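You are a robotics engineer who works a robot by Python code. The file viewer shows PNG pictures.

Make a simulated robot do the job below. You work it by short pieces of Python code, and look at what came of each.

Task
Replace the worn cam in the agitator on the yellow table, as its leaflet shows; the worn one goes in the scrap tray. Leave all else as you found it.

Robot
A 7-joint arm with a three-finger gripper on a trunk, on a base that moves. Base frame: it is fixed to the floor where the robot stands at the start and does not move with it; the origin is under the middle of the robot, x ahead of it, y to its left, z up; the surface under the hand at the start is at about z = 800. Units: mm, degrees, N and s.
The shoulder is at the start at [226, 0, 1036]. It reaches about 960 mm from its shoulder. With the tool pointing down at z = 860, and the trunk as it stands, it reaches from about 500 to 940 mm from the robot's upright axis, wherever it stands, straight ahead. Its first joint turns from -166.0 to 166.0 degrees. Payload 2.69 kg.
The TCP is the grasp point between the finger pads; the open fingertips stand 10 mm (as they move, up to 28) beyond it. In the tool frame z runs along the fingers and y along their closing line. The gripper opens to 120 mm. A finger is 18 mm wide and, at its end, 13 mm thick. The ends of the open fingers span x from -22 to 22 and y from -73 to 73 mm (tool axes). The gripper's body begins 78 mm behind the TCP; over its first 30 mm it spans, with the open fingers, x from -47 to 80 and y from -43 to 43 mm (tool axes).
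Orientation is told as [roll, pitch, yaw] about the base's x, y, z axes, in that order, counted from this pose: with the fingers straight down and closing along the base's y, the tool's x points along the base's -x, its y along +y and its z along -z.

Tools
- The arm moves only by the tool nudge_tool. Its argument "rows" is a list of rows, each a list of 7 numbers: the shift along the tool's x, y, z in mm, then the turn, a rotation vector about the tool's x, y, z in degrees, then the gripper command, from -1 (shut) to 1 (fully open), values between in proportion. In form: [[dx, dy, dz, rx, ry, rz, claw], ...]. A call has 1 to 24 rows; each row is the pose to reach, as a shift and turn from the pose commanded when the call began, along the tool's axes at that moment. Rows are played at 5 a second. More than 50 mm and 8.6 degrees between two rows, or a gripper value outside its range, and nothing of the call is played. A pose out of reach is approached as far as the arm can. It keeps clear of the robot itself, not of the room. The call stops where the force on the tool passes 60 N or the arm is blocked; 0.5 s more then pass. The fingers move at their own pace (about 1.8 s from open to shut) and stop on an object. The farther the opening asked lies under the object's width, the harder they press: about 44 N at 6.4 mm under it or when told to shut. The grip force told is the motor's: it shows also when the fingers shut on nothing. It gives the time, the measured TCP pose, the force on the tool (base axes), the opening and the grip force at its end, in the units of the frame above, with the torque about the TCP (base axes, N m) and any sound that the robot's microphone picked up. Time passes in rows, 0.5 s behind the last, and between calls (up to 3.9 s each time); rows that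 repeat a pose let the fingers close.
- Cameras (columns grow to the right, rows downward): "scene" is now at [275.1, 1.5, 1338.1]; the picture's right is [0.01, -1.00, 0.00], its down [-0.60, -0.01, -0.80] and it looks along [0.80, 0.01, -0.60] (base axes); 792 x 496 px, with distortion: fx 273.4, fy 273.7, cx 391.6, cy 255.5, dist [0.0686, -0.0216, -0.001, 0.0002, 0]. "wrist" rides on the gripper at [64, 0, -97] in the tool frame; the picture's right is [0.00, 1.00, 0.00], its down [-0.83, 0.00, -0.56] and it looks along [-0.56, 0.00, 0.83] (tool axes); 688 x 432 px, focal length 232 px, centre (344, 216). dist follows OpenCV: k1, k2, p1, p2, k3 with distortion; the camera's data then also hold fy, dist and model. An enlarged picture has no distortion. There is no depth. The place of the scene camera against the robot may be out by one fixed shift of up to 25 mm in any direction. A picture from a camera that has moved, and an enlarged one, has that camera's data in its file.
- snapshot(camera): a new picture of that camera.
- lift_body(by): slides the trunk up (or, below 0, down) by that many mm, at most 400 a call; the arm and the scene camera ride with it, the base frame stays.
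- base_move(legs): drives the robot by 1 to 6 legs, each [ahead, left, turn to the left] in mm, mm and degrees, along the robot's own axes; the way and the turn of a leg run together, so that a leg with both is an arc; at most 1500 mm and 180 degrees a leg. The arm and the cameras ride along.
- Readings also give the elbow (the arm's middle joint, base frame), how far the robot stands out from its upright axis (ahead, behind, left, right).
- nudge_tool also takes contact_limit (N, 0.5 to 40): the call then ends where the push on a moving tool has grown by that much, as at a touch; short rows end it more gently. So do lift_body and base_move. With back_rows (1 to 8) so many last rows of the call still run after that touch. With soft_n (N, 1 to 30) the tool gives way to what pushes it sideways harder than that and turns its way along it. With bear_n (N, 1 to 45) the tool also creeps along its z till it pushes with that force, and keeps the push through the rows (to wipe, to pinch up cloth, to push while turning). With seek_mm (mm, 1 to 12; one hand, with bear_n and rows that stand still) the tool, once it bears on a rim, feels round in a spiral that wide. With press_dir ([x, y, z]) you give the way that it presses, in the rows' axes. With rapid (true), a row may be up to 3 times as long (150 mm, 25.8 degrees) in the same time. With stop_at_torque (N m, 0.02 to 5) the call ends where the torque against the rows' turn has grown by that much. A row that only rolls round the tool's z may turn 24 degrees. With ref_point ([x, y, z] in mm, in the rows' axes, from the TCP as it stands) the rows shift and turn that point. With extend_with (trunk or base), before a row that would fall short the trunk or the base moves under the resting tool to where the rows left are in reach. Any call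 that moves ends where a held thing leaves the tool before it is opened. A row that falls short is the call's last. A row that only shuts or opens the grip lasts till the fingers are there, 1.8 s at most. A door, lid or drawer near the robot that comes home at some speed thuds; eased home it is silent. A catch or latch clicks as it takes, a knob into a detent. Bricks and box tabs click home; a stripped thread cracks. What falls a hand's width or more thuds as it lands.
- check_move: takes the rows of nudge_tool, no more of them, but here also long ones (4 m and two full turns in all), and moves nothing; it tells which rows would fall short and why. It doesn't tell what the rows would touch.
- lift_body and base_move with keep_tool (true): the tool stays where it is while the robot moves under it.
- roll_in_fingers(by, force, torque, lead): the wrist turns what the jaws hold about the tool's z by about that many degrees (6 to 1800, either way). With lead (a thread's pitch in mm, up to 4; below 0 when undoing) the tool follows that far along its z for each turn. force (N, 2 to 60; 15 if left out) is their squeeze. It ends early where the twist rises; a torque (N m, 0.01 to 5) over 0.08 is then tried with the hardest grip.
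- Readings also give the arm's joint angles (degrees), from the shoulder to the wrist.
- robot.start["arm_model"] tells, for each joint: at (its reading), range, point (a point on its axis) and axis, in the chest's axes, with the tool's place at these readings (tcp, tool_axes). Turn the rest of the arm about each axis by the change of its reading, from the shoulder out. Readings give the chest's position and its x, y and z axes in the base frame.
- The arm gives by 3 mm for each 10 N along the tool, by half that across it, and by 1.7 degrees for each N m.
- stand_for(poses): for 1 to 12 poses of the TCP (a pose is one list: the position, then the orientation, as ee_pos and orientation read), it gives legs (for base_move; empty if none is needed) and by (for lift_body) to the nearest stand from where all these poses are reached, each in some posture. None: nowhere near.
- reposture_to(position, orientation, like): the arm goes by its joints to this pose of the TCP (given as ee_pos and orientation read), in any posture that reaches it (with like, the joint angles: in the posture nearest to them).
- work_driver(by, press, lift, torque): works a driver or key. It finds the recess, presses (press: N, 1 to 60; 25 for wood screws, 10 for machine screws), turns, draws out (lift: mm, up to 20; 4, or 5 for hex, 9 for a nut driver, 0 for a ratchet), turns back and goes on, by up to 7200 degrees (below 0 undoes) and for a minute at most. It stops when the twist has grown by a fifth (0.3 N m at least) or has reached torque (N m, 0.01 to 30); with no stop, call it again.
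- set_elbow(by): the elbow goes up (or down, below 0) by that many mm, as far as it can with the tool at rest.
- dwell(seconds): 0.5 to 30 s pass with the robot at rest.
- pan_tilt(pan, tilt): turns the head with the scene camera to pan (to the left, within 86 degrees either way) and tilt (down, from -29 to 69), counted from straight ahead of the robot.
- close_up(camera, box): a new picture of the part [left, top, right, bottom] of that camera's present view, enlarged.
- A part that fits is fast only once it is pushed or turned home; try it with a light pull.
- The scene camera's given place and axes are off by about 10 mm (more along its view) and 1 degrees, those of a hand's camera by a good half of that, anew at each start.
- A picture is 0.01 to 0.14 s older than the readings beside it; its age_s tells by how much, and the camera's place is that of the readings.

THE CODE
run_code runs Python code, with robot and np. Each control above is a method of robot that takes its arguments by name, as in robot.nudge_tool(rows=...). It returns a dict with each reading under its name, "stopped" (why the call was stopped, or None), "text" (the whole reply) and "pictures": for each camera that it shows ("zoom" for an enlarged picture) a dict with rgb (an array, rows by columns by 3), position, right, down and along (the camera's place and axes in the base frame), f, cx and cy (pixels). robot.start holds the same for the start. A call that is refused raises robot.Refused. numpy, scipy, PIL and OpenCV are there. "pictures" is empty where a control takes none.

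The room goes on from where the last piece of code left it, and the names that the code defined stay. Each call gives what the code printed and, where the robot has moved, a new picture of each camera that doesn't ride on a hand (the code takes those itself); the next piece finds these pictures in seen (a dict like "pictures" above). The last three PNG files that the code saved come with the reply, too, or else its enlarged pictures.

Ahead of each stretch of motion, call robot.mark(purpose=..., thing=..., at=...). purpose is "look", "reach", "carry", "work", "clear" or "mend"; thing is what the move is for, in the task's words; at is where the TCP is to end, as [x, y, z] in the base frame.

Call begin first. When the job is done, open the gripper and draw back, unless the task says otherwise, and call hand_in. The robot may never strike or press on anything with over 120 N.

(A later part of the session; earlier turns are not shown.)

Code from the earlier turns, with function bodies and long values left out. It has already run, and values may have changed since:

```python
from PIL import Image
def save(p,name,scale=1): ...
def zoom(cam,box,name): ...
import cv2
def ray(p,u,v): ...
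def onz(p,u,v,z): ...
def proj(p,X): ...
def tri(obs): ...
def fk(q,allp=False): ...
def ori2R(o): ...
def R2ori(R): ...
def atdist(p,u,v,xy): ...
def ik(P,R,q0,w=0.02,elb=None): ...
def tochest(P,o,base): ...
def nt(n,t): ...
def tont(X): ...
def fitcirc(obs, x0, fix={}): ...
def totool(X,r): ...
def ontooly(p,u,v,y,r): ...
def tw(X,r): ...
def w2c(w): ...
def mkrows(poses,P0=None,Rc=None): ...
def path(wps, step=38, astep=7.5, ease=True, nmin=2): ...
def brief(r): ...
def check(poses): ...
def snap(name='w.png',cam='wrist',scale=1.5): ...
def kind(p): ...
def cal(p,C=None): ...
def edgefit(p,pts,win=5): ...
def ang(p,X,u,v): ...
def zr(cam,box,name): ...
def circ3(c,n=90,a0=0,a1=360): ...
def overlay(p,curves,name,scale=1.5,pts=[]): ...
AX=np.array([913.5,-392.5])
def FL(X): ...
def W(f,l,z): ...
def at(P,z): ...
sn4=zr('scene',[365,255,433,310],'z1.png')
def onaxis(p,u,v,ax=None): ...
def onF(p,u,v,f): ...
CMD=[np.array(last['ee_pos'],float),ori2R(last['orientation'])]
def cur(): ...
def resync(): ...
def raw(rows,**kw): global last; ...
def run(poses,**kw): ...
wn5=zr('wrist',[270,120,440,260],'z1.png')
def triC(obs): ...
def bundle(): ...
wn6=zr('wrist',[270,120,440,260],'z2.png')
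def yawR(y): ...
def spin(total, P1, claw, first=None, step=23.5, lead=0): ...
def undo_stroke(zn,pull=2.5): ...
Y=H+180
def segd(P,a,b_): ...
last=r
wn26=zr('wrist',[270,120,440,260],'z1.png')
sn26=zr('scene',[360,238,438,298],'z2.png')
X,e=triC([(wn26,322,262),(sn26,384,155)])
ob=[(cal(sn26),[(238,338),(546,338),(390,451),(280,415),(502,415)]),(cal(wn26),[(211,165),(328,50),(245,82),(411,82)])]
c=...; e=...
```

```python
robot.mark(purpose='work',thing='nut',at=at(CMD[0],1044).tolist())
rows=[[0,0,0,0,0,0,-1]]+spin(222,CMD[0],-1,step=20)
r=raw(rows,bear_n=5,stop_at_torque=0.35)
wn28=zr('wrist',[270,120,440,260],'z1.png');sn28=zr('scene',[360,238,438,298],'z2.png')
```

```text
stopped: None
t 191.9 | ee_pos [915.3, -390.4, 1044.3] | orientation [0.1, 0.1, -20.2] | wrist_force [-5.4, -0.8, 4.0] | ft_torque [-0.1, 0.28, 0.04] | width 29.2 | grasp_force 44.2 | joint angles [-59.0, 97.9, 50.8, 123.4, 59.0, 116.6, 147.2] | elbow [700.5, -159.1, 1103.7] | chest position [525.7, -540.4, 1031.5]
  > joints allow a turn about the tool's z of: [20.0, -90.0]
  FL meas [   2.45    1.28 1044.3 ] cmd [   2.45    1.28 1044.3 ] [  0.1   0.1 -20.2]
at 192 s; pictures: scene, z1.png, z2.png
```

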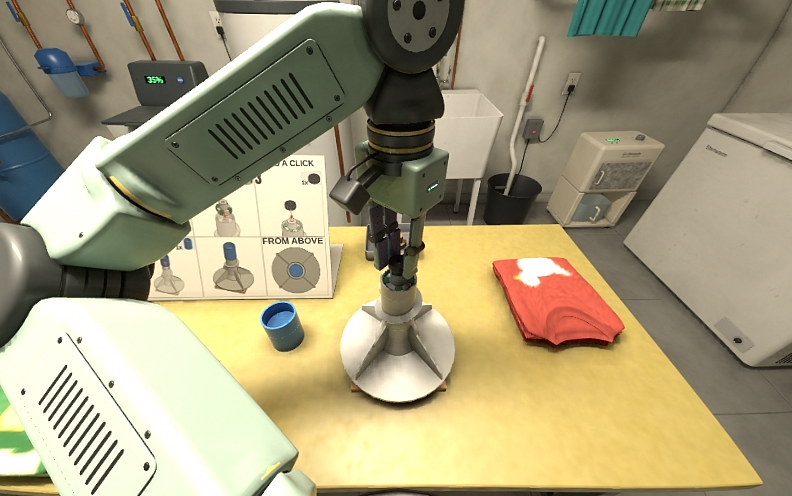

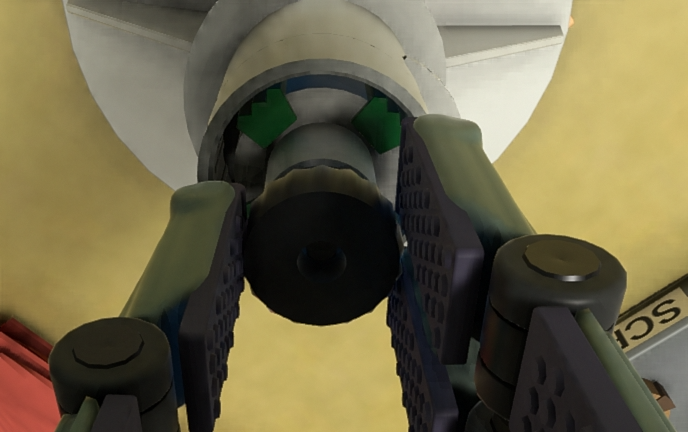

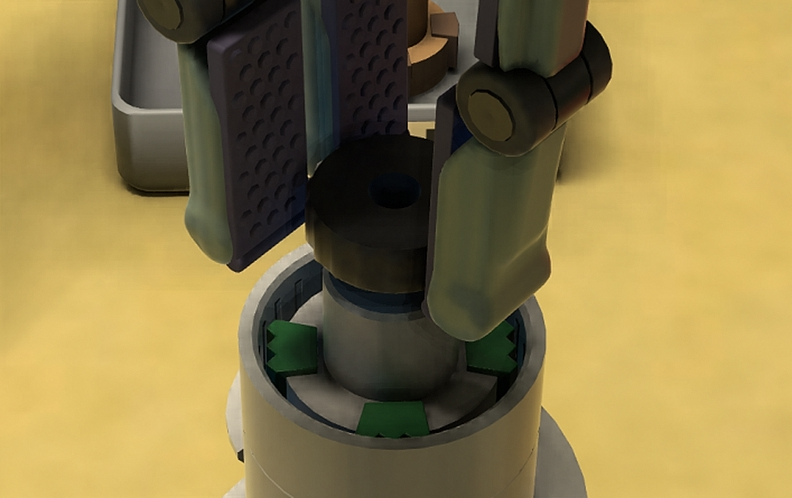

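```python
AXN=W(2.3,1.3,0)
robot.mark(purpose='work',thing='nut',at=at(AXN,1040).tolist())
r=raw([[0,0,0,0,0,0,w2c(38)]]);resync()
def back_to(yaw,zn):
    y=R2ori(CMD[1])[2]; tot=-((yaw-y)%360)
    P0,Rc=cur()
    return tot
zn=1044.0;tight=222
def nutgap(name):
    p=zr('scene',[365,250,433,305],name);return p
for i in range(2):
    y=R2ori(CMD[1])[2];tot=-((282-y)%360)
    r=raw(spin(tot,at(AXN,zn),w2c(38),first=None if i==0 else w2c(38)))
    r=raw(spin(285,at(AXN,zn-1.2),-1,first=-1),stop_at_torque=0.25);zn-=1.2;tight+=285
    nutgap(f'z{i+1}.png')
    if r['stopped']:break
wn29=zr('wrist',[270,120,440,260],'z3.png')
```

```text
stopped: None
t 193.3 | ee_pos [915.3, -390.4, 1044.4] | orientation [0.1, 0.1, -20.2] | wrist_force [0.4, -0.1, -0.1] | ft_torque [-0.02, -0.04, -0.02] | width 37.9 | grasp_force 0.0 | joint angles [-59.2, 98.2, 50.9, 123.5, 58.8, 116.3, 147.3] | elbow [702.9, -160.6, 1104.0] | chest position [526.2, -540.3, 1031.4]
  > mean force: [-0.01, 0.21, -0.4]
  > joints allow a turn about the tool's z of: [20.0, -90.0]
  FL meas [   2.45    1.28 1044.4 ] cmd [   2.45    1.28 1044.3 ] [  0.1   0.1 -20.2]
stopped: None
t 196.7 | ee_pos [917.5, -390.0, 1042.1] | orientation [0.2, 0.2, -77.6] | wrist_force [0.6, 0.3, -0.2] | ft_torque [0.0, 0.0, -0.02] | width 37.9 | grasp_force 0.0 | joint angles [-72.2, 116.2, 59.2, 123.5, 51.3, 98.0, -141.9] | elbow [624.7, -187.3, 1206.5] | chest position [525.7, -540.2, 1031.4]
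  > joints allow a turn about the tool's z of: [320.0, -10.0]
  FL meas [   4.64    0.83 1042.1 ] cmd [   2.3    1.3 1044. ] [ -0.03   0.14 -78.  ]
stopped: None
t 201.0 | ee_pos [915.8, -390.6, 1041.1] | orientation [-0.1, 0.1, -3.2] | wrist_force [-5.8, -1.6, -0.1] | ft_torque [-0.03, 0.15, 0.0] | width 28.7 | grasp_force 43.7 | joint angles [-66.5, 107.6, 56.1, 123.8, 55.2, 106.0, 137.4] | elbow [660.0, -166.9, 1158.8] | chest position [525.2, -539.4, 1031.1]
  > joints allow a turn about the tool's z of: [40.0, -40.0]
  FL meas [   2.84    0.91 1041.1 ] cmd [   2.3    1.3 1042.8] [ 0.13  0.07 -3.  ]
stopped: None
t 205.3 | ee_pos [916.4, -389.5, 1042.3] | orientation [0.1, 0.1, -77.8] | wrist_force [0.5, 0.0, 0.2] | ft_torque [-0.02, 0.02, -0.02] | width 38.6 | grasp_force 0.0 | joint angles [-71.0, 114.2, 58.7, 123.8, 52.4, 99.6, -143.3] | elbow [632.2, -181.6, 1195.7] | chest position [525.5, -539.4, 1031.5]
  > joints allow a turn about the tool's z of: [320.0, -10.0]
  FL meas [   3.81    1.7  1042.3 ] cmd [   2.3    1.3 1042.8] [ -0.03   0.14 -78.  ]
stopped: None
t 209.5 | ee_pos [917.1, -392.4, 1041.5] | orientation [0.0, 0.2, -3.1] | wrist_force [-5.7, -5.4, 0.5] | ft_torque [-0.01, 0.04, 0.0] | width 28.6 | grasp_force 43.9 | joint angles [-66.9, 108.2, 56.4, 123.7, 54.9, 105.4, 137.7] | elbow [658.4, -166.8, 1159.3] | chest position [525.6, -539.6, 1030.2]
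  > joints allow a turn about the tool's z of: [40.0, -40.0]
  FL meas [   3.38   -1.25 1041.5 ] cmd [   2.3    1.3 1041.6] [ 0.13  0.07 -3.  ]
at 210 s; pictures: scene, z1.png, z2.png, z3.png
```

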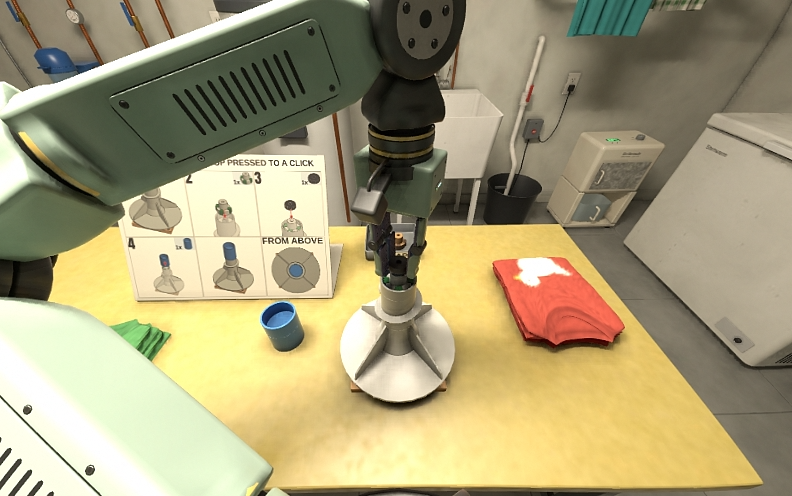

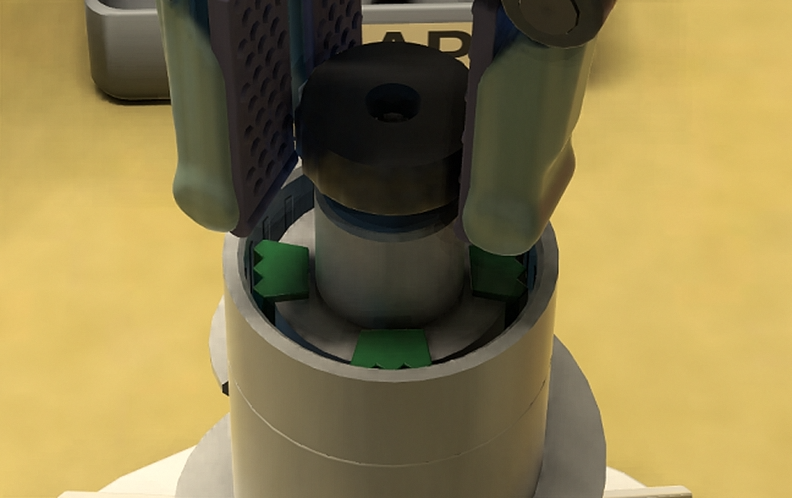

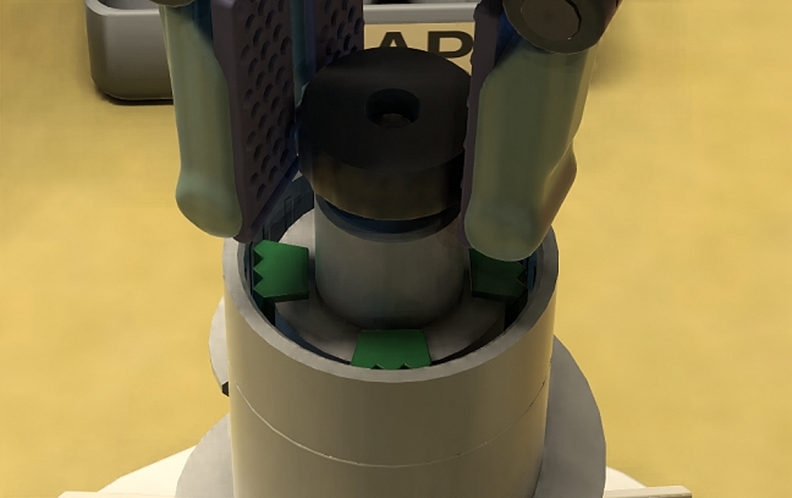

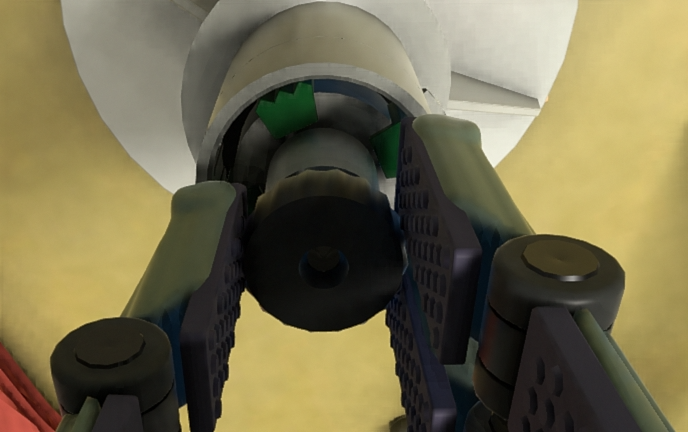

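```python
AXN=W(1.1,0.9,0)
robot.mark(purpose='work',thing='nut',at=at(AXN,1040).tolist())
y=R2ori(CMD[1])[2];tot=-((282-y)%360)
r=raw(spin(tot,at(AXN,zn),w2c(38),first=w2c(38)))
r=raw(spin(285,at(AXN,zn-1.2),-1,first=-1),stop_at_torque=0.25);zn-=1.2;tight+=285
g=nutgap('z1.png')
def nutz(p,u,v,uf,vf):
    return onF(p,u,v,2.5)[2]-onF(p,uf,vf,2.5-27.5)[2]
print('seated before',nutz(sn4,392,105,390,366))
```

```text
stopped: None
t 213.8 | ee_pos [916.5, -390.9, 1041.6] | orientation [0.1, 0.1, -77.6] | wrist_force [0.2, 0.4, -0.1] | ft_torque [0.02, 0.04, 0.01] | width 38.4 | grasp_force 0.0 | joint angles [-71.6, 115.0, 58.8, 123.8, 51.9, 98.9, -143.0] | elbow [632.0, -184.6, 1199.7] | chest position [525.9, -539.3, 1030.2]
  > joints allow a turn about the tool's z of: [320.0, -10.0]
  FL meas [   3.38    0.37 1041.6 ] cmd [   1.1    0.9 1041.6] [ -0.03   0.14 -78.  ]
stopped: None
t 218.1 | ee_pos [916.1, -391.8, 1040.2] | orientation [0.0, 0.1, -2.8] | wrist_force [-0.3, 0.5, 3.7] | ft_torque [0.01, 0.02, 0.0] | width 28.7 | grasp_force 43.7 | joint angles [-66.0, 106.9, 55.8, 123.8, 55.7, 106.6, 136.4] | elbow [663.2, -164.2, 1152.2] | chest position [526.0, -539.1, 1030.2]
  > joints allow a turn about the tool's z of: [40.0, -50.0]
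  FL meas [   2.67   -0.32 1040.2 ] cmd [   1.1    0.9 1040.4] [ 0.13  0.07 -3.  ]
seated before 30.52234588564147
at 218 s; pictures: scene, z1.png
```

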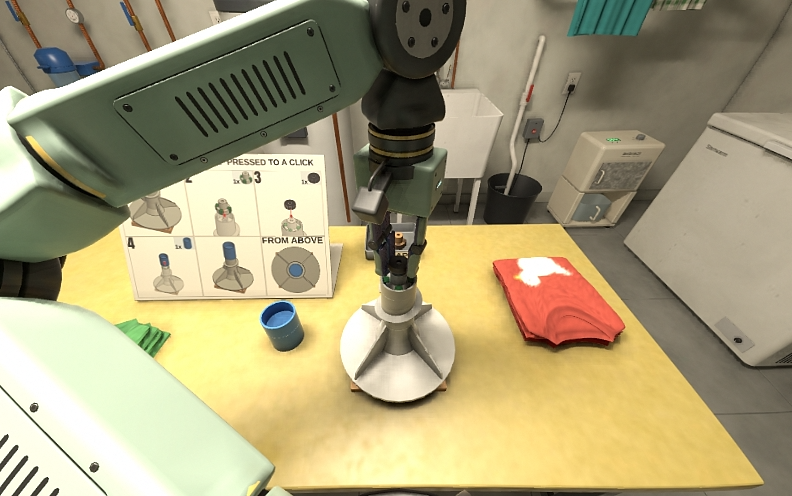

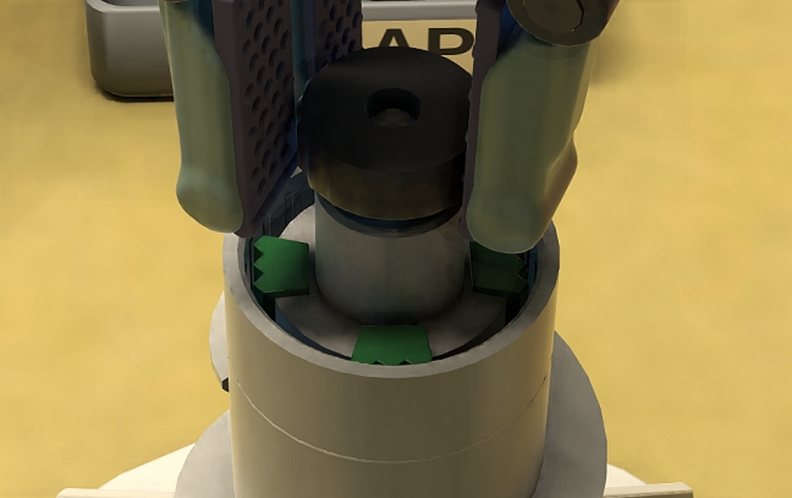

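```python
print('left',nutz(g,393,107,391,378)-30.52)
robot.mark(purpose='work',thing='nut',at=at(AXN,1039).tolist())
y=R2ori(CMD[1])[2];tot=-((282-y)%360)
r=raw(spin(tot,at(AXN,zn),w2c(38),first=w2c(38)))
r=raw(spin(265,at(AXN,zn-1.1),-1,first=-1,step=19),stop_at_torque=0.15);zn-=1.1;tight+=265
g=nutgap('z1.png')
```

```text
left 1.3669562560810213
stopped: None
t 222.2 | ee_pos [915.9, -391.6, 1040.1] | orientation [0.2, 0.1, -77.9] | wrist_force [-0.3, -0.2, 0.1] | ft_torque [0.01, -0.02, -0.04] | width 38.4 | grasp_force 0.0 | joint angles [-73.0, 117.1, 59.5, 123.9, 50.8, 96.9, -141.2] | elbow [622.5, -188.8, 1209.6] | chest position [525.9, -539.1, 1029.8]
  > joints allow a turn about the tool's z of: [320.0, 0.0]
  FL meas [   2.56   -0.06 1040.1 ] cmd [   1.1    0.9 1040.4] [ -0.03   0.14 -78.  ]
stopped: None
t 226.7 | ee_pos [916.7, -390.1, 1037.5] | orientation [0.0, 0.1, 17.2] | wrist_force [1.1, -0.4, -0.4] | ft_torque [0.02, 0.01, 0.02] | width 29.0 | grasp_force 43.6 | joint angles [-66.8, 108.0, 56.5, 123.9, 55.2, 105.3, 117.3] | elbow [655.2, -165.6, 1160.3] | chest position [526.0, -539.2, 1030.2]
  > joints allow a turn about the tool's z of: [60.0, -40.0]
  FL meas [   3.86    1.03 1037.5 ] cmd [   1.1    0.9 1039.3] [ 0.14  0.02 17.  ]
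at 227 s; pictures: scene, z1.png
```

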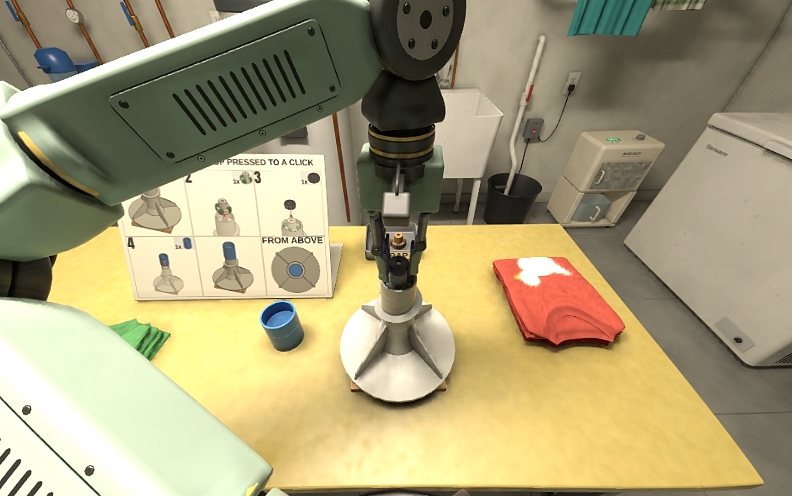

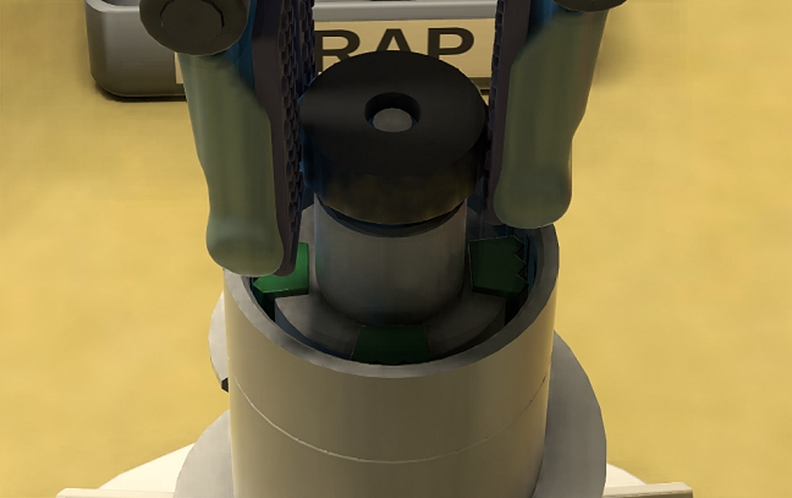

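```python
print('left',nutz(g,392,112,391,377)-30.52)
robot.mark(purpose='work',thing='nut',at=at(AXN,1039).tolist())
y=R2ori(CMD[1])[2];tot=-((215-y)%360)
r=raw(spin(tot,at(AXN,zn),w2c(38),first=w2c(38)))
r=raw([[0,0,0,0,0,0,-1]]+[[0,0,1.5*a/360,0,0,a,-1] for a in np.arange(1,24)*5.0],stop_at_torque=0.2)
g=nutgap('z1.png')
```

```text
left 0.07888378282403252
stopped: None
t 229.8 | ee_pos [915.7, -390.2, 1038.7] | orientation [0.1, 0.0, -145.0] | wrist_force [0.9, -0.1, 0.0] | ft_torque [0.0, 0.01, -0.05] | width 38.5 | grasp_force 0.1 | joint angles [-71.3, 114.1, 58.9, 124.2, 52.3, 99.2, -76.1] | elbow [632.1, -180.8, 1192.1] | chest position [526.6, -539.3, 1030.3]
  > joints allow a turn about the tool's z of: [260.0, -10.0]
  FL meas [   2.9     1.31 1038.7 ] cmd [   1.1    0.9 1039.3] [  -0.14    0.03 -145.  ]
stopped: stopped in row 21: the torque grew by the amount asked; the commanded pose is now the measured one
t 237.3 | ee_pos [916.1, -390.1, 1038.6] | orientation [0.0, 0.2, 121.9] | wrist_force [0.0, 1.1, 0.1] | ft_torque [-0.1, 0.08, -0.12] | width 29.0 | grasp_force 43.5 | joint angles [-67.1, 108.0, 56.6, 124.0, 55.2, 105.1, 12.8] | elbow [653.8, -165.6, 1158.7] | chest position [526.6, -539.3, 1029.8]
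  > joints allow a turn about the tool's z of: [160.0, -40.0]
  > stopped in row 21: the torque grew by the amount asked; the commanded pose is now the measured one
  FL meas [   3.31    1.26 1038.6 ] cmd [   3.31    1.26 1038.6 ] [  0.    0.2 121.9]
at 237 s; pictures: scene, z1.png
```

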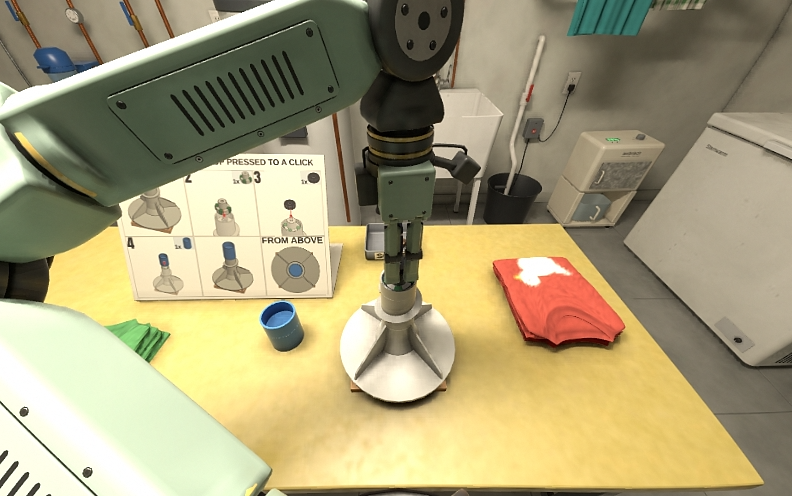

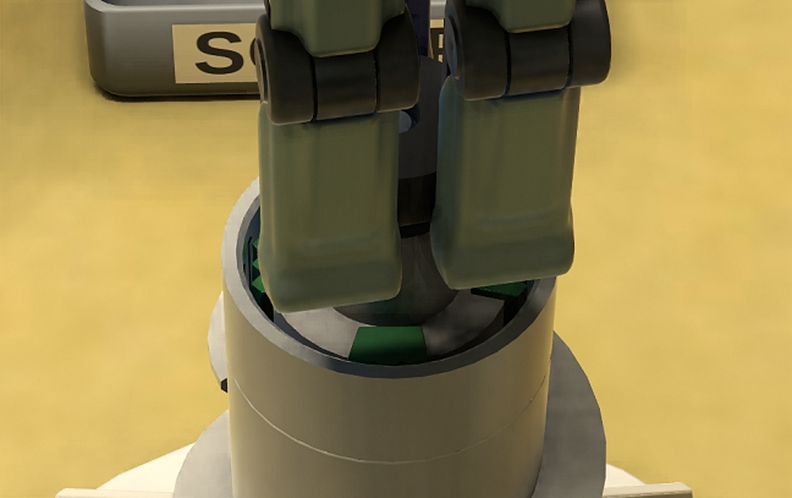

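```python
robot.mark(purpose='work',thing='nut',at=CMD[0].tolist())
y0=last['orientation'][2]
r=raw([[0,0,0,0,0,a,-1] for a in np.arange(1,25)*1.5],stop_at_torque=0.65)
print('turned',y0-r['orientation'][2])
wn30=zr('wrist',[270,120,440,260],'z1.png')
```

```text
stopped: None
t 242.3 | ee_pos [915.6, -391.1, 1037.6] | orientation [0.2, -0.1, 87.1] | wrist_force [0.2, -0.4, 0.3] | ft_torque [0.0, 0.07, 0.3] | width 29.0 | grasp_force 44.1 | joint angles [-67.1, 108.7, 56.5, 123.6, 54.8, 105.1, 47.8] | elbow [654.7, -167.1, 1160.8] | chest position [527.9, -540.5, 1028.2]
  > joints allow a turn about the tool's z of: [130.0, -40.0]
  FL meas [   2.47    0.52 1037.6 ] cmd [   3.31    1.26 1038.6 ] [-0.12  0.16 85.9 ]
turned 34.80000000000001
at 242 s; pictures: scene, z1.png
```

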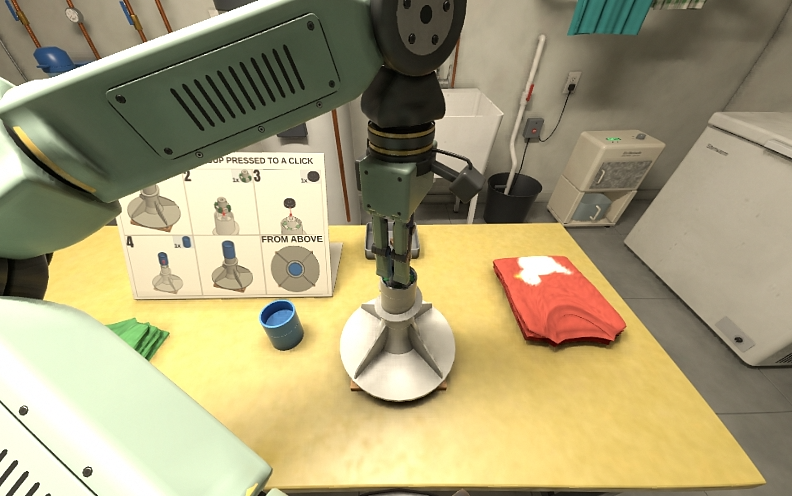

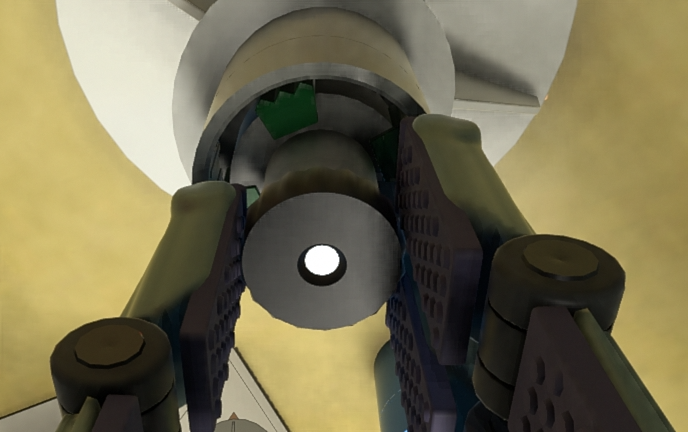

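```python
k0=zr('wrist',[315,170,385,235],'z1.png')
y0=last['orientation'][2]
r=raw([[0,0,0,0,0,a,-1] for a in np.arange(1,17)*1.5],stop_at_torque=0.35)
print('turned',y0-r['orientation'][2])
k1=zr('wrist',[315,170,385,235],'z2.png')
```

```text
stopped: None
t 245.8 | ee_pos [915.5, -391.2, 1037.6] | orientation [0.0, 0.3, 63.4] | wrist_force [0.9, -0.5, 0.2] | ft_torque [-0.08, 0.01, 0.41] | width 28.4 | grasp_force 43.6 | joint angles [-68.0, 109.5, 57.2, 123.9, 54.5, 103.7, 72.3] | elbow [652.6, -170.9, 1165.6] | chest position [526.1, -541.4, 1030.4]
  > joints allow a turn about the tool's z of: [100.0, -30.0]
  FL meas [   2.34    0.46 1037.6 ] cmd [   3.31    1.26 1038.6 ] [-0.17  0.1  61.9 ]
turned 23.699999999999996
at 246 s; pictures: scene, z1.png, z2.png
```

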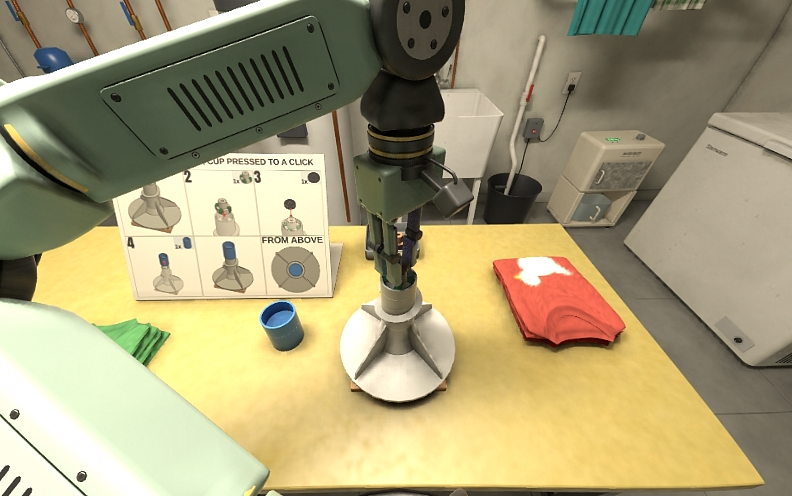

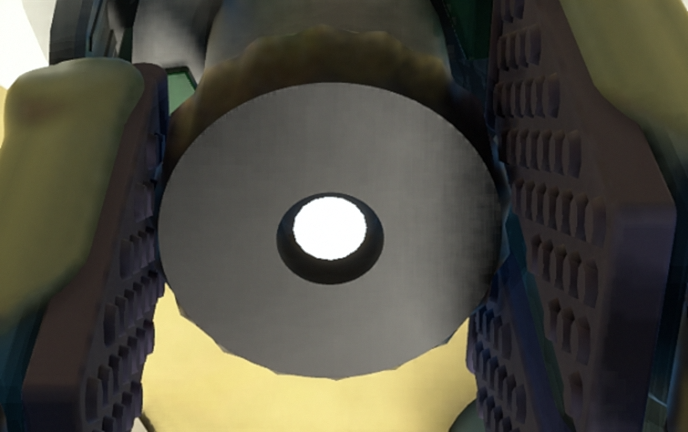

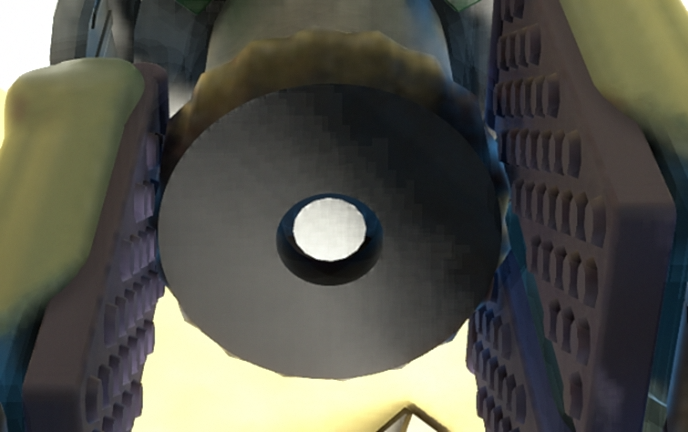

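```python
y0=last['orientation'][2]
r=raw([[0,0,0,0,0,a,-1] for a in list(np.arange(1,8)*10/7)+[10,10]],stop_at_torque=0.3)
print('turned',y0-r['orientation'][2])
k2=zr('wrist',[315,170,385,235],'z2.png')
```

```text
stopped: None
t 247.7 | ee_pos [915.4, -391.3, 1037.6] | orientation [0.0, 0.2, 53.1] | wrist_force [0.0, 0.7, -0.3] | ft_torque [0.02, 0.02, 0.35] | width 28.7 | grasp_force 44.0 | joint angles [-66.3, 107.1, 56.2, 123.9, 55.5, 106.1, 80.8] | elbow [657.1, -167.4, 1155.6] | chest position [526.1, -541.4, 1030.4]
  > mean force: [-0.12, -0.26, -0.55]
  > joints allow a turn about the tool's z of: [90.0, -40.0]
  FL meas [   2.21    0.4  1037.6 ] cmd [   3.31    1.26 1038.6 ] [-0.19  0.07 51.9 ]
turned 10.299999999999997
at 248 s; pictures: scene, z2.png
```

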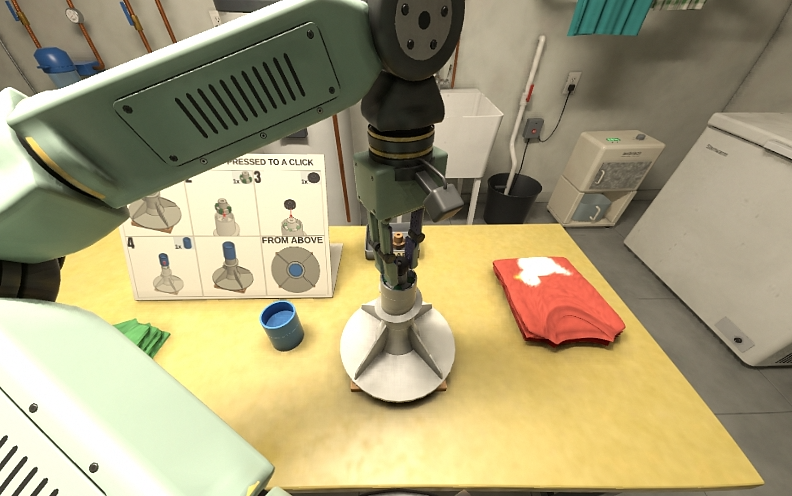

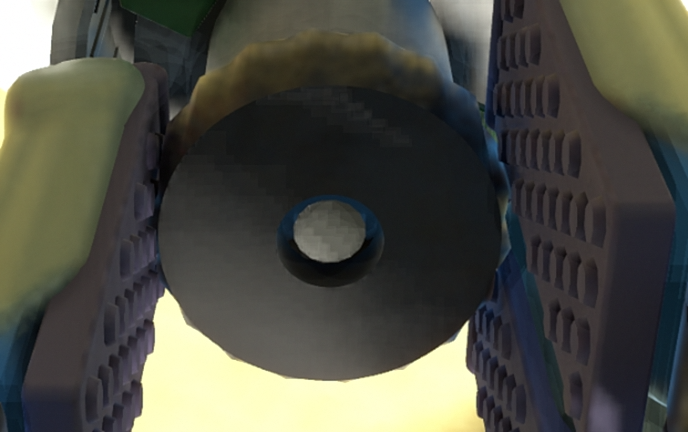

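```python
def crop(p,u,v,h,s,g=0.6):
    im=p['rgb'][int(v-h):int(v+h),int(u-h):int(u+h)].astype(float)/255
    im=(np.clip(im/np.percentile(im,99),0,1)**g*255).astype(np.uint8)
    return cv2.resize(im,None,fx=s,fy=s,interpolation=cv2.INTER_CUBIC)
k3=zr('wrist',[270,120,440,260],None)
a=crop(wn5,327,279,32,8);b_=crop(k3,322,266,32,8);c_=crop(wn6,323,238,32,8)
Image.fromarray(np.hstack([a,b_,c_])).save('z1.png')
```

```text
at 248 s; pictures: z1.png
```

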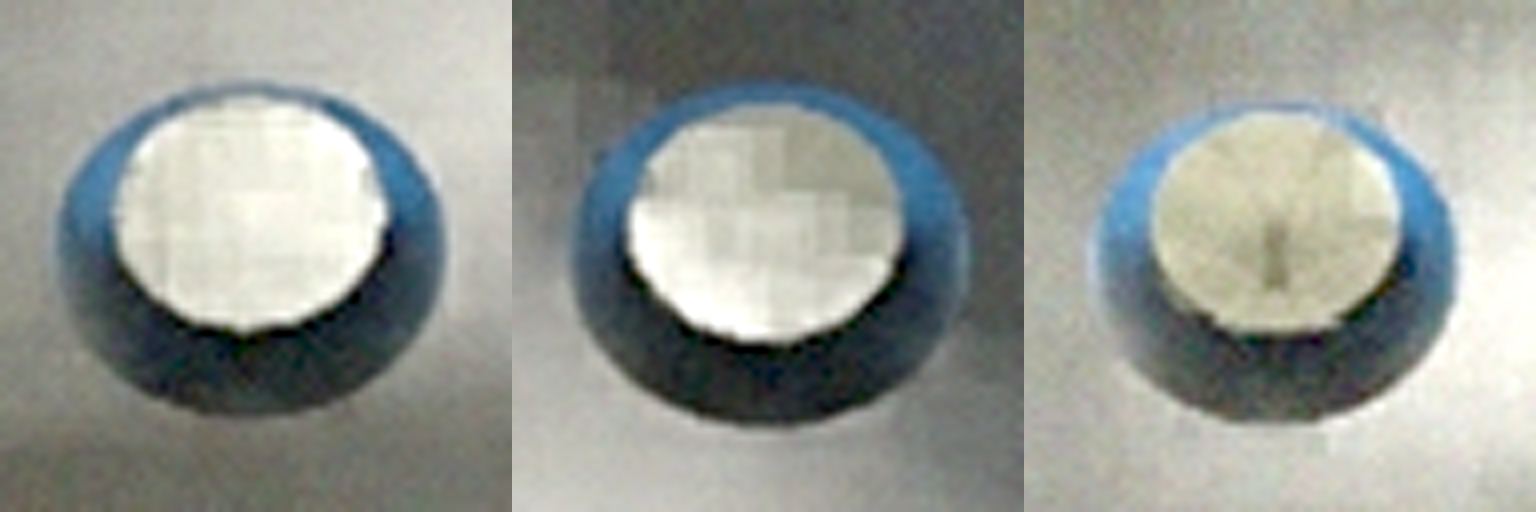

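```python
robot.mark(purpose='clear',thing='nut',at=at(CMD[0],1070).tolist())
r=raw([[0,0,0,0,0,0,w2c(44)]]);resync()
P0,Rc=cur();y0=R2ori(Rc)[2];cs=W(24.3,215.3,0)
# turn the long way in steps so that the wrist unwinds towards its middle
pp=path([(at(P0,1066),[0,0,y0+6],w2c(50)),(W(6,45,1085),[0,0,y0+40],w2c(62)),(W(15,140,1062),[0,0,y0+88],w2c(78)),(W(23,205,990),[0,0,y0+128],w2c(88)),(at(cs,912),[0,0,Y],w2c(88))],step=34,astep=8)
pp.append(pp[-1]);print(len(pp))
t=robot.check_move(rows=mkrows(pp))['text'] if len(pp)<=24 else 'too long';print(t)
if 'every row is in reach' in t:
    robot.mark(purpose='reach',thing='cup',at=at(cs,862).tolist())
    r=run(pp)
    wc31=zr('wrist',[250,90,460,260],'z1.png');sn31=zr('scene',[365,250,433,305],'z2.png');sc31=zr('scene',[230,280,340,365],'z3.png')
```

```text
stopped: None
t 248.5 | ee_pos [915.4, -391.4, 1037.6] | orientation [-0.1, 0.2, 52.5] | wrist_force [-0.5, 0.6, -0.2] | ft_torque [0.0, 0.01, 0.02] | width 44.6 | grasp_force 0.0 | joint angles [-66.2, 107.0, 56.1, 123.9, 55.6, 106.2, 81.3] | elbow [656.6, -162.8, 1151.4] | chest position [526.1, -541.4, 1030.4]
  > mean force: [0.02, 0.12, 0.08]
  > joints allow a turn about the tool's z of: [90.0, -40.0]
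  FL meas [   2.17    0.31 1037.6 ] cmd [   3.31    1.26 1038.6 ] [-0.19  0.07 51.9 ]
23
every row is in reach
stopped: None
t 253.6 | ee_pos [855.3, -183.5, 910.9] | orientation [0.0, 0.2, -158.2] | wrist_force [-0.3, 0.9, -0.5] | ft_torque [-0.02, -0.04, -0.01] | width 88.5 | grasp_force 0.0 | joint angles [-95.7, 109.3, 81.3, 121.2, 69.1, 87.0, -26.4] | elbow [492.1, -186.3, 1153.8] | chest position [525.9, -538.7, 1028.9]
  > joints allow a turn about the tool's z of: [200.0, -20.0]
  FL meas [ 23.95 215.63 910.9 ] cmd [ 24.3 215.3 912. ] [   0.     0.  -158.1]
at 254 s; pictures: scene, z1.png, z2.png, z3.png
```

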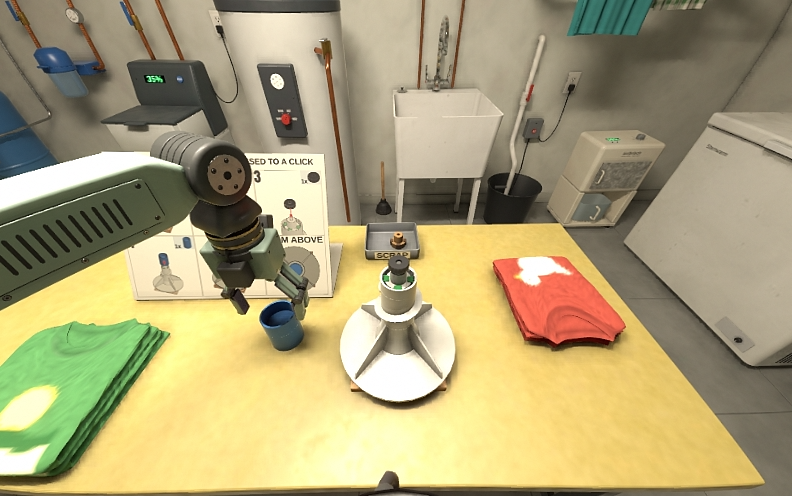

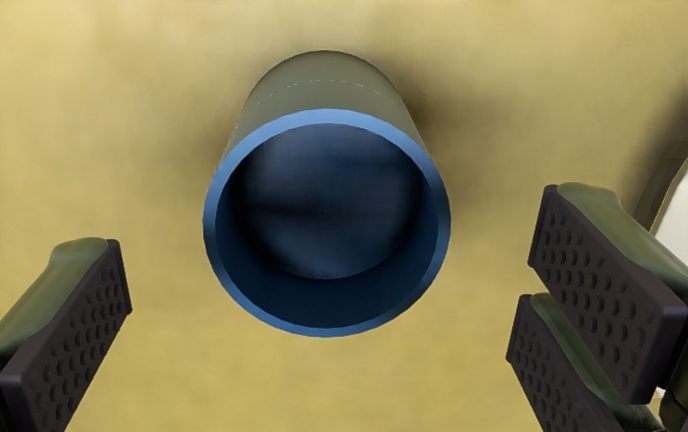

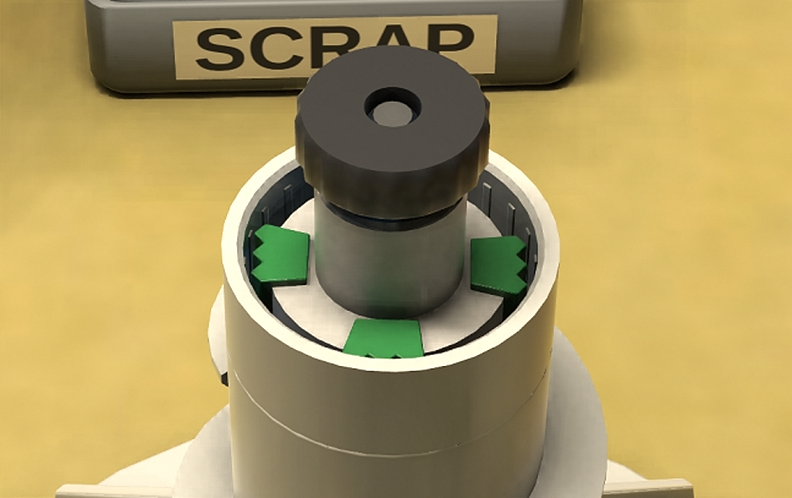

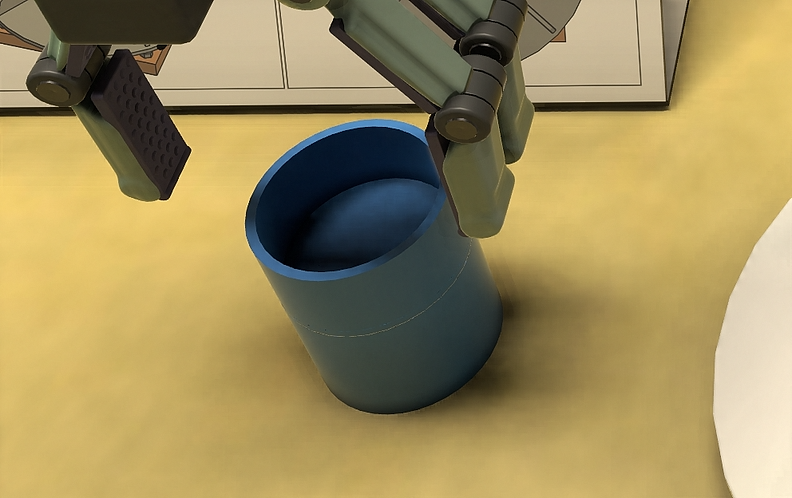

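```python
print('nut vs found',nutz(sn31,393,106,391,371)-30.52)
rim=[(203,229),(451,224),(326,108),(328,337),(240,142),(413,139),(238,304),(418,301)]
c,e=fitcirc([(cal(wc31),rim)],[*cs[:2],877,30],{'z':877.5});tt=totool(c[:3],last);print(FL(c[:3]),c[3],e,tt)
c2_,e=fitcirc([(cal(wc31),rim),(cal(sc31),[(246,220),(315,281),(377,119),(290,153),(400,246)])],[*cs[:2],877,30]);print(FL(c2_[:3]),c2_[3],e,totool(c2_[:3],last))
resync();dz=CMD[0][2]-862;dx,dy=tt[0],tt[1]+1.0
assert abs(dx)<6 and abs(dy)<6
robot.mark(purpose='reach',thing='cup',at=tw([dx,dy,dz],last).tolist())
r=raw([[dx*k,dy*k,dz*u,0,0,0,w2c(w)] for k,u,w in [(.5,.2,86),(1,.5,82),(1,.8,77),(1,1,72)]]+[[dx,dy,dz,0,0,0,-1]])
Gc2=last
wc32=zr('wrist',[220,110,490,320],'z1.png')
P0,Rc=cur();f0,l0,_=FL(P0)
AXC=W(2.6,1.4,0)
if 57<r['width']<62:
    robot.mark(purpose='carry',thing='cup',at=at(AXC,1064).tolist())
    pp=path([(at(P0,905),[0,0,Y],-1),(W(f0*.85,l0*.88,1020),[0,0,Y],-1),(W(10,105,1096),[0,0,Y],-1),(W(3.5,14,1108),[0,0,Y],-1),(at(AXC,1092),[0,0,Y],-1),(at(AXC,1066),[0,0,Y],-1)],step=30)
    pp.append(pp[-1])
    for a,b_,c_ in pp:print(FL(a))
    r=run(pp)
    wc33=zr('wrist',[220,70,490,320],'z2.png');sc33=zr('scene',[345,210,455,320],'z3.png')
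```

```text
nut vs found -0.08028275183666622
[ 28.8  215.95 877.5 ] 30.91706561741444 0.11129670072353319 [ 4.73 -0.33 33.42]
[ 28.61 216.32 877.56] 30.50093955858659 1.009188927896429 [ 4.54 -0.71 33.36]
stopped: None
t 255.7 | ee_pos [861.6, -181.7, 863.9] | orientation [0.0, -0.1, -158.1] | wrist_force [-0.3, 0.6, 0.3] | ft_torque [-0.01, 0.0, 0.0] | width 59.9 | grasp_force 40.3 | joint angles [-93.8, 106.6, 87.6, 122.4, 74.7, 83.1, -28.1] | elbow [504.1, -176.7, 1132.0] | chest position [525.9, -538.8, 1028.9]
  > joints allow a turn about the tool's z of: [200.0, -50.0]
  FL meas [ 30.47 214.95 863.9 ] cmd [ 28.86 214.95 862.02] [   0.     0.2 -158.2]
[ 28.86 214.95 879.64]
[ 28.86 214.95 901.43]
[ 28.65 213.73 927.15]
[ 27.87 209.03 956.6 ]
[ 26.53 201.02 987.43]
[  24.78  190.64 1016.47]
[  21.77  174.83 1043.8 ]
[  16.86  149.76 1070.35]
[  11.99  120.74 1090.05]
[   8.76   91.79 1098.95]
[   6.38   59.09 1104.32]
[   4.53   29.57 1107.37]
[   3.1     8.37 1105.01]
[   2.6     1.4  1084.24]
[   2.6    1.4 1066. ]
[   2.6    1.4 1066. ]
stopped: None
t 259.1 | ee_pos [919.8, -390.1, 1067.1] | orientation [0.0, -0.1, -158.1] | wrist_force [0.2, 0.3, -0.2] | ft_torque [0.01, -0.01, 0.05] | width 59.9 | grasp_force 41.8 | joint angles [-71.3, 116.8, 56.9, 120.2, 49.6, 101.2, -61.2] | elbow [631.4, -188.8, 1211.6] | chest position [524.8, -539.8, 1030.3]
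  > joints allow a turn about the tool's z of: [240.0, 0.0]
  FL meas [   6.74   -0.12 1067.1 ] cmd [   2.6    1.4 1066. ] [   0.     0.  -158.1]
at 259 s; pictures: scene, z1.png, z2.png, z3.png
```

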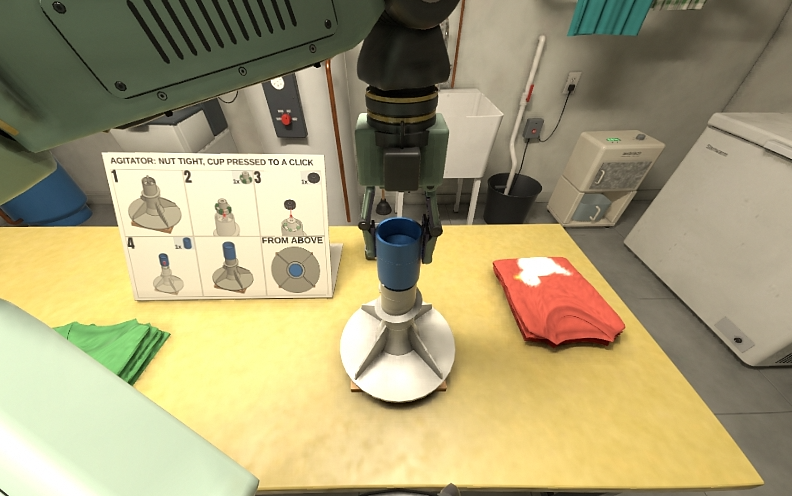

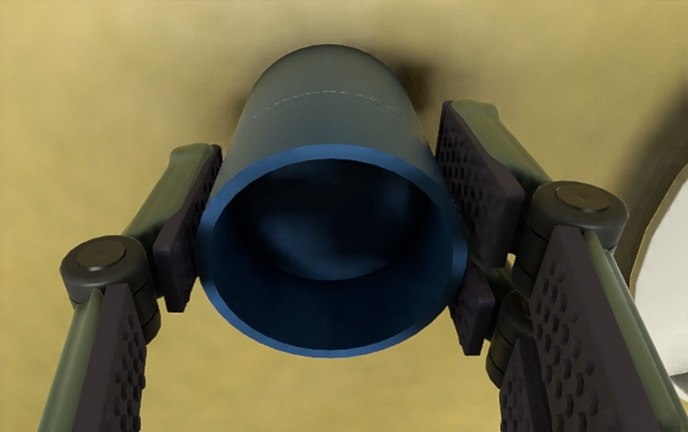

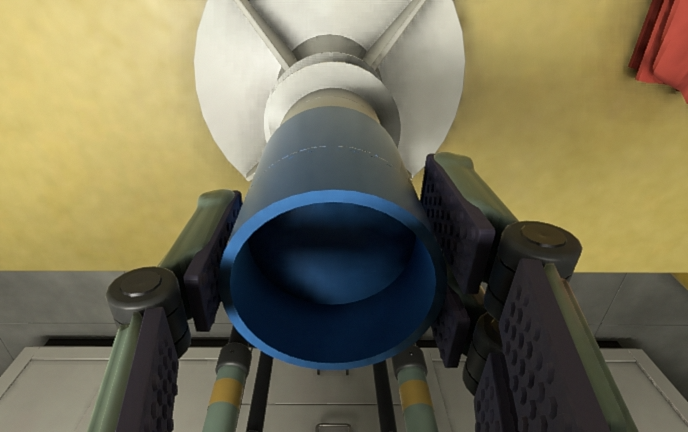

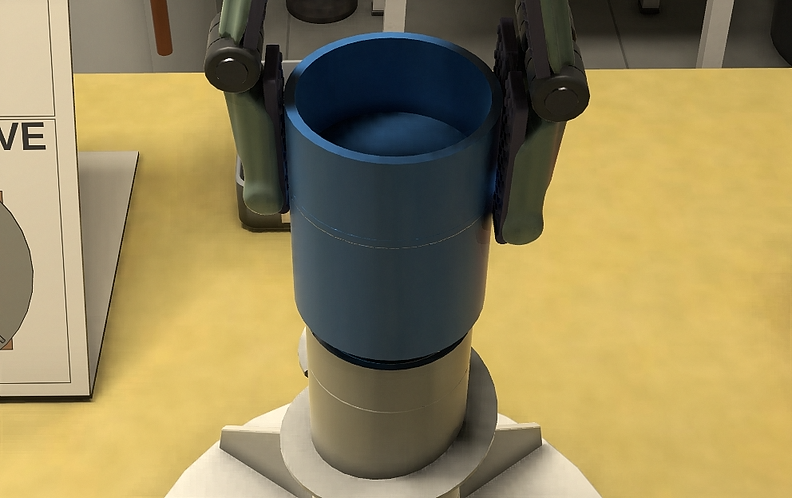

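```python
rw=[(221,284),(443,280),(332,189),(333,368),(254,214),(408,211),(252,340),(414,338)]
rs=[(283,96),(503,96),(392,32),(392,164),(314,51),(470,51),(314,143),(470,143)]
c,e=fitcirc([(cal(wc33),rw),(cal(sc33),rs)],[*AX,1080,30.5]);print('cup top both',FL(c[:3]),c[3],e,totool(c[:3],last));ct=c
for o in ((cal(wc33),rw),(cal(sc33),rs)):
    c,e=fitcirc([o],[*AX,1080,30.5],{'z':ct[2]});print(FL(c[:3]),c[3],e)
sb=zr('scene',[368,265,430,310],'z1.png');wb=zr('wrist',[305,100,395,160],'z2.png')
overlay(sb,[circ3([*ct[:2],ct[2]-77,ct[3]],120),circ3([*W(3.6,0.95,0)[:2],993,27.6],120)],'z3.png')
```

```text
cup top both [   4.11    2.73 1079.27] 30.698562371778063 1.360527668244582 [ -2.65  -2.86 -12.17]
[   4.15    4.59 1079.27] 30.42217509671704 0.34196180724378944
[   4.13    0.91 1079.27] 30.92209224164034 0.2501672987099369
at 259 s; pictures: z1.png, z2.png, z3.png
```

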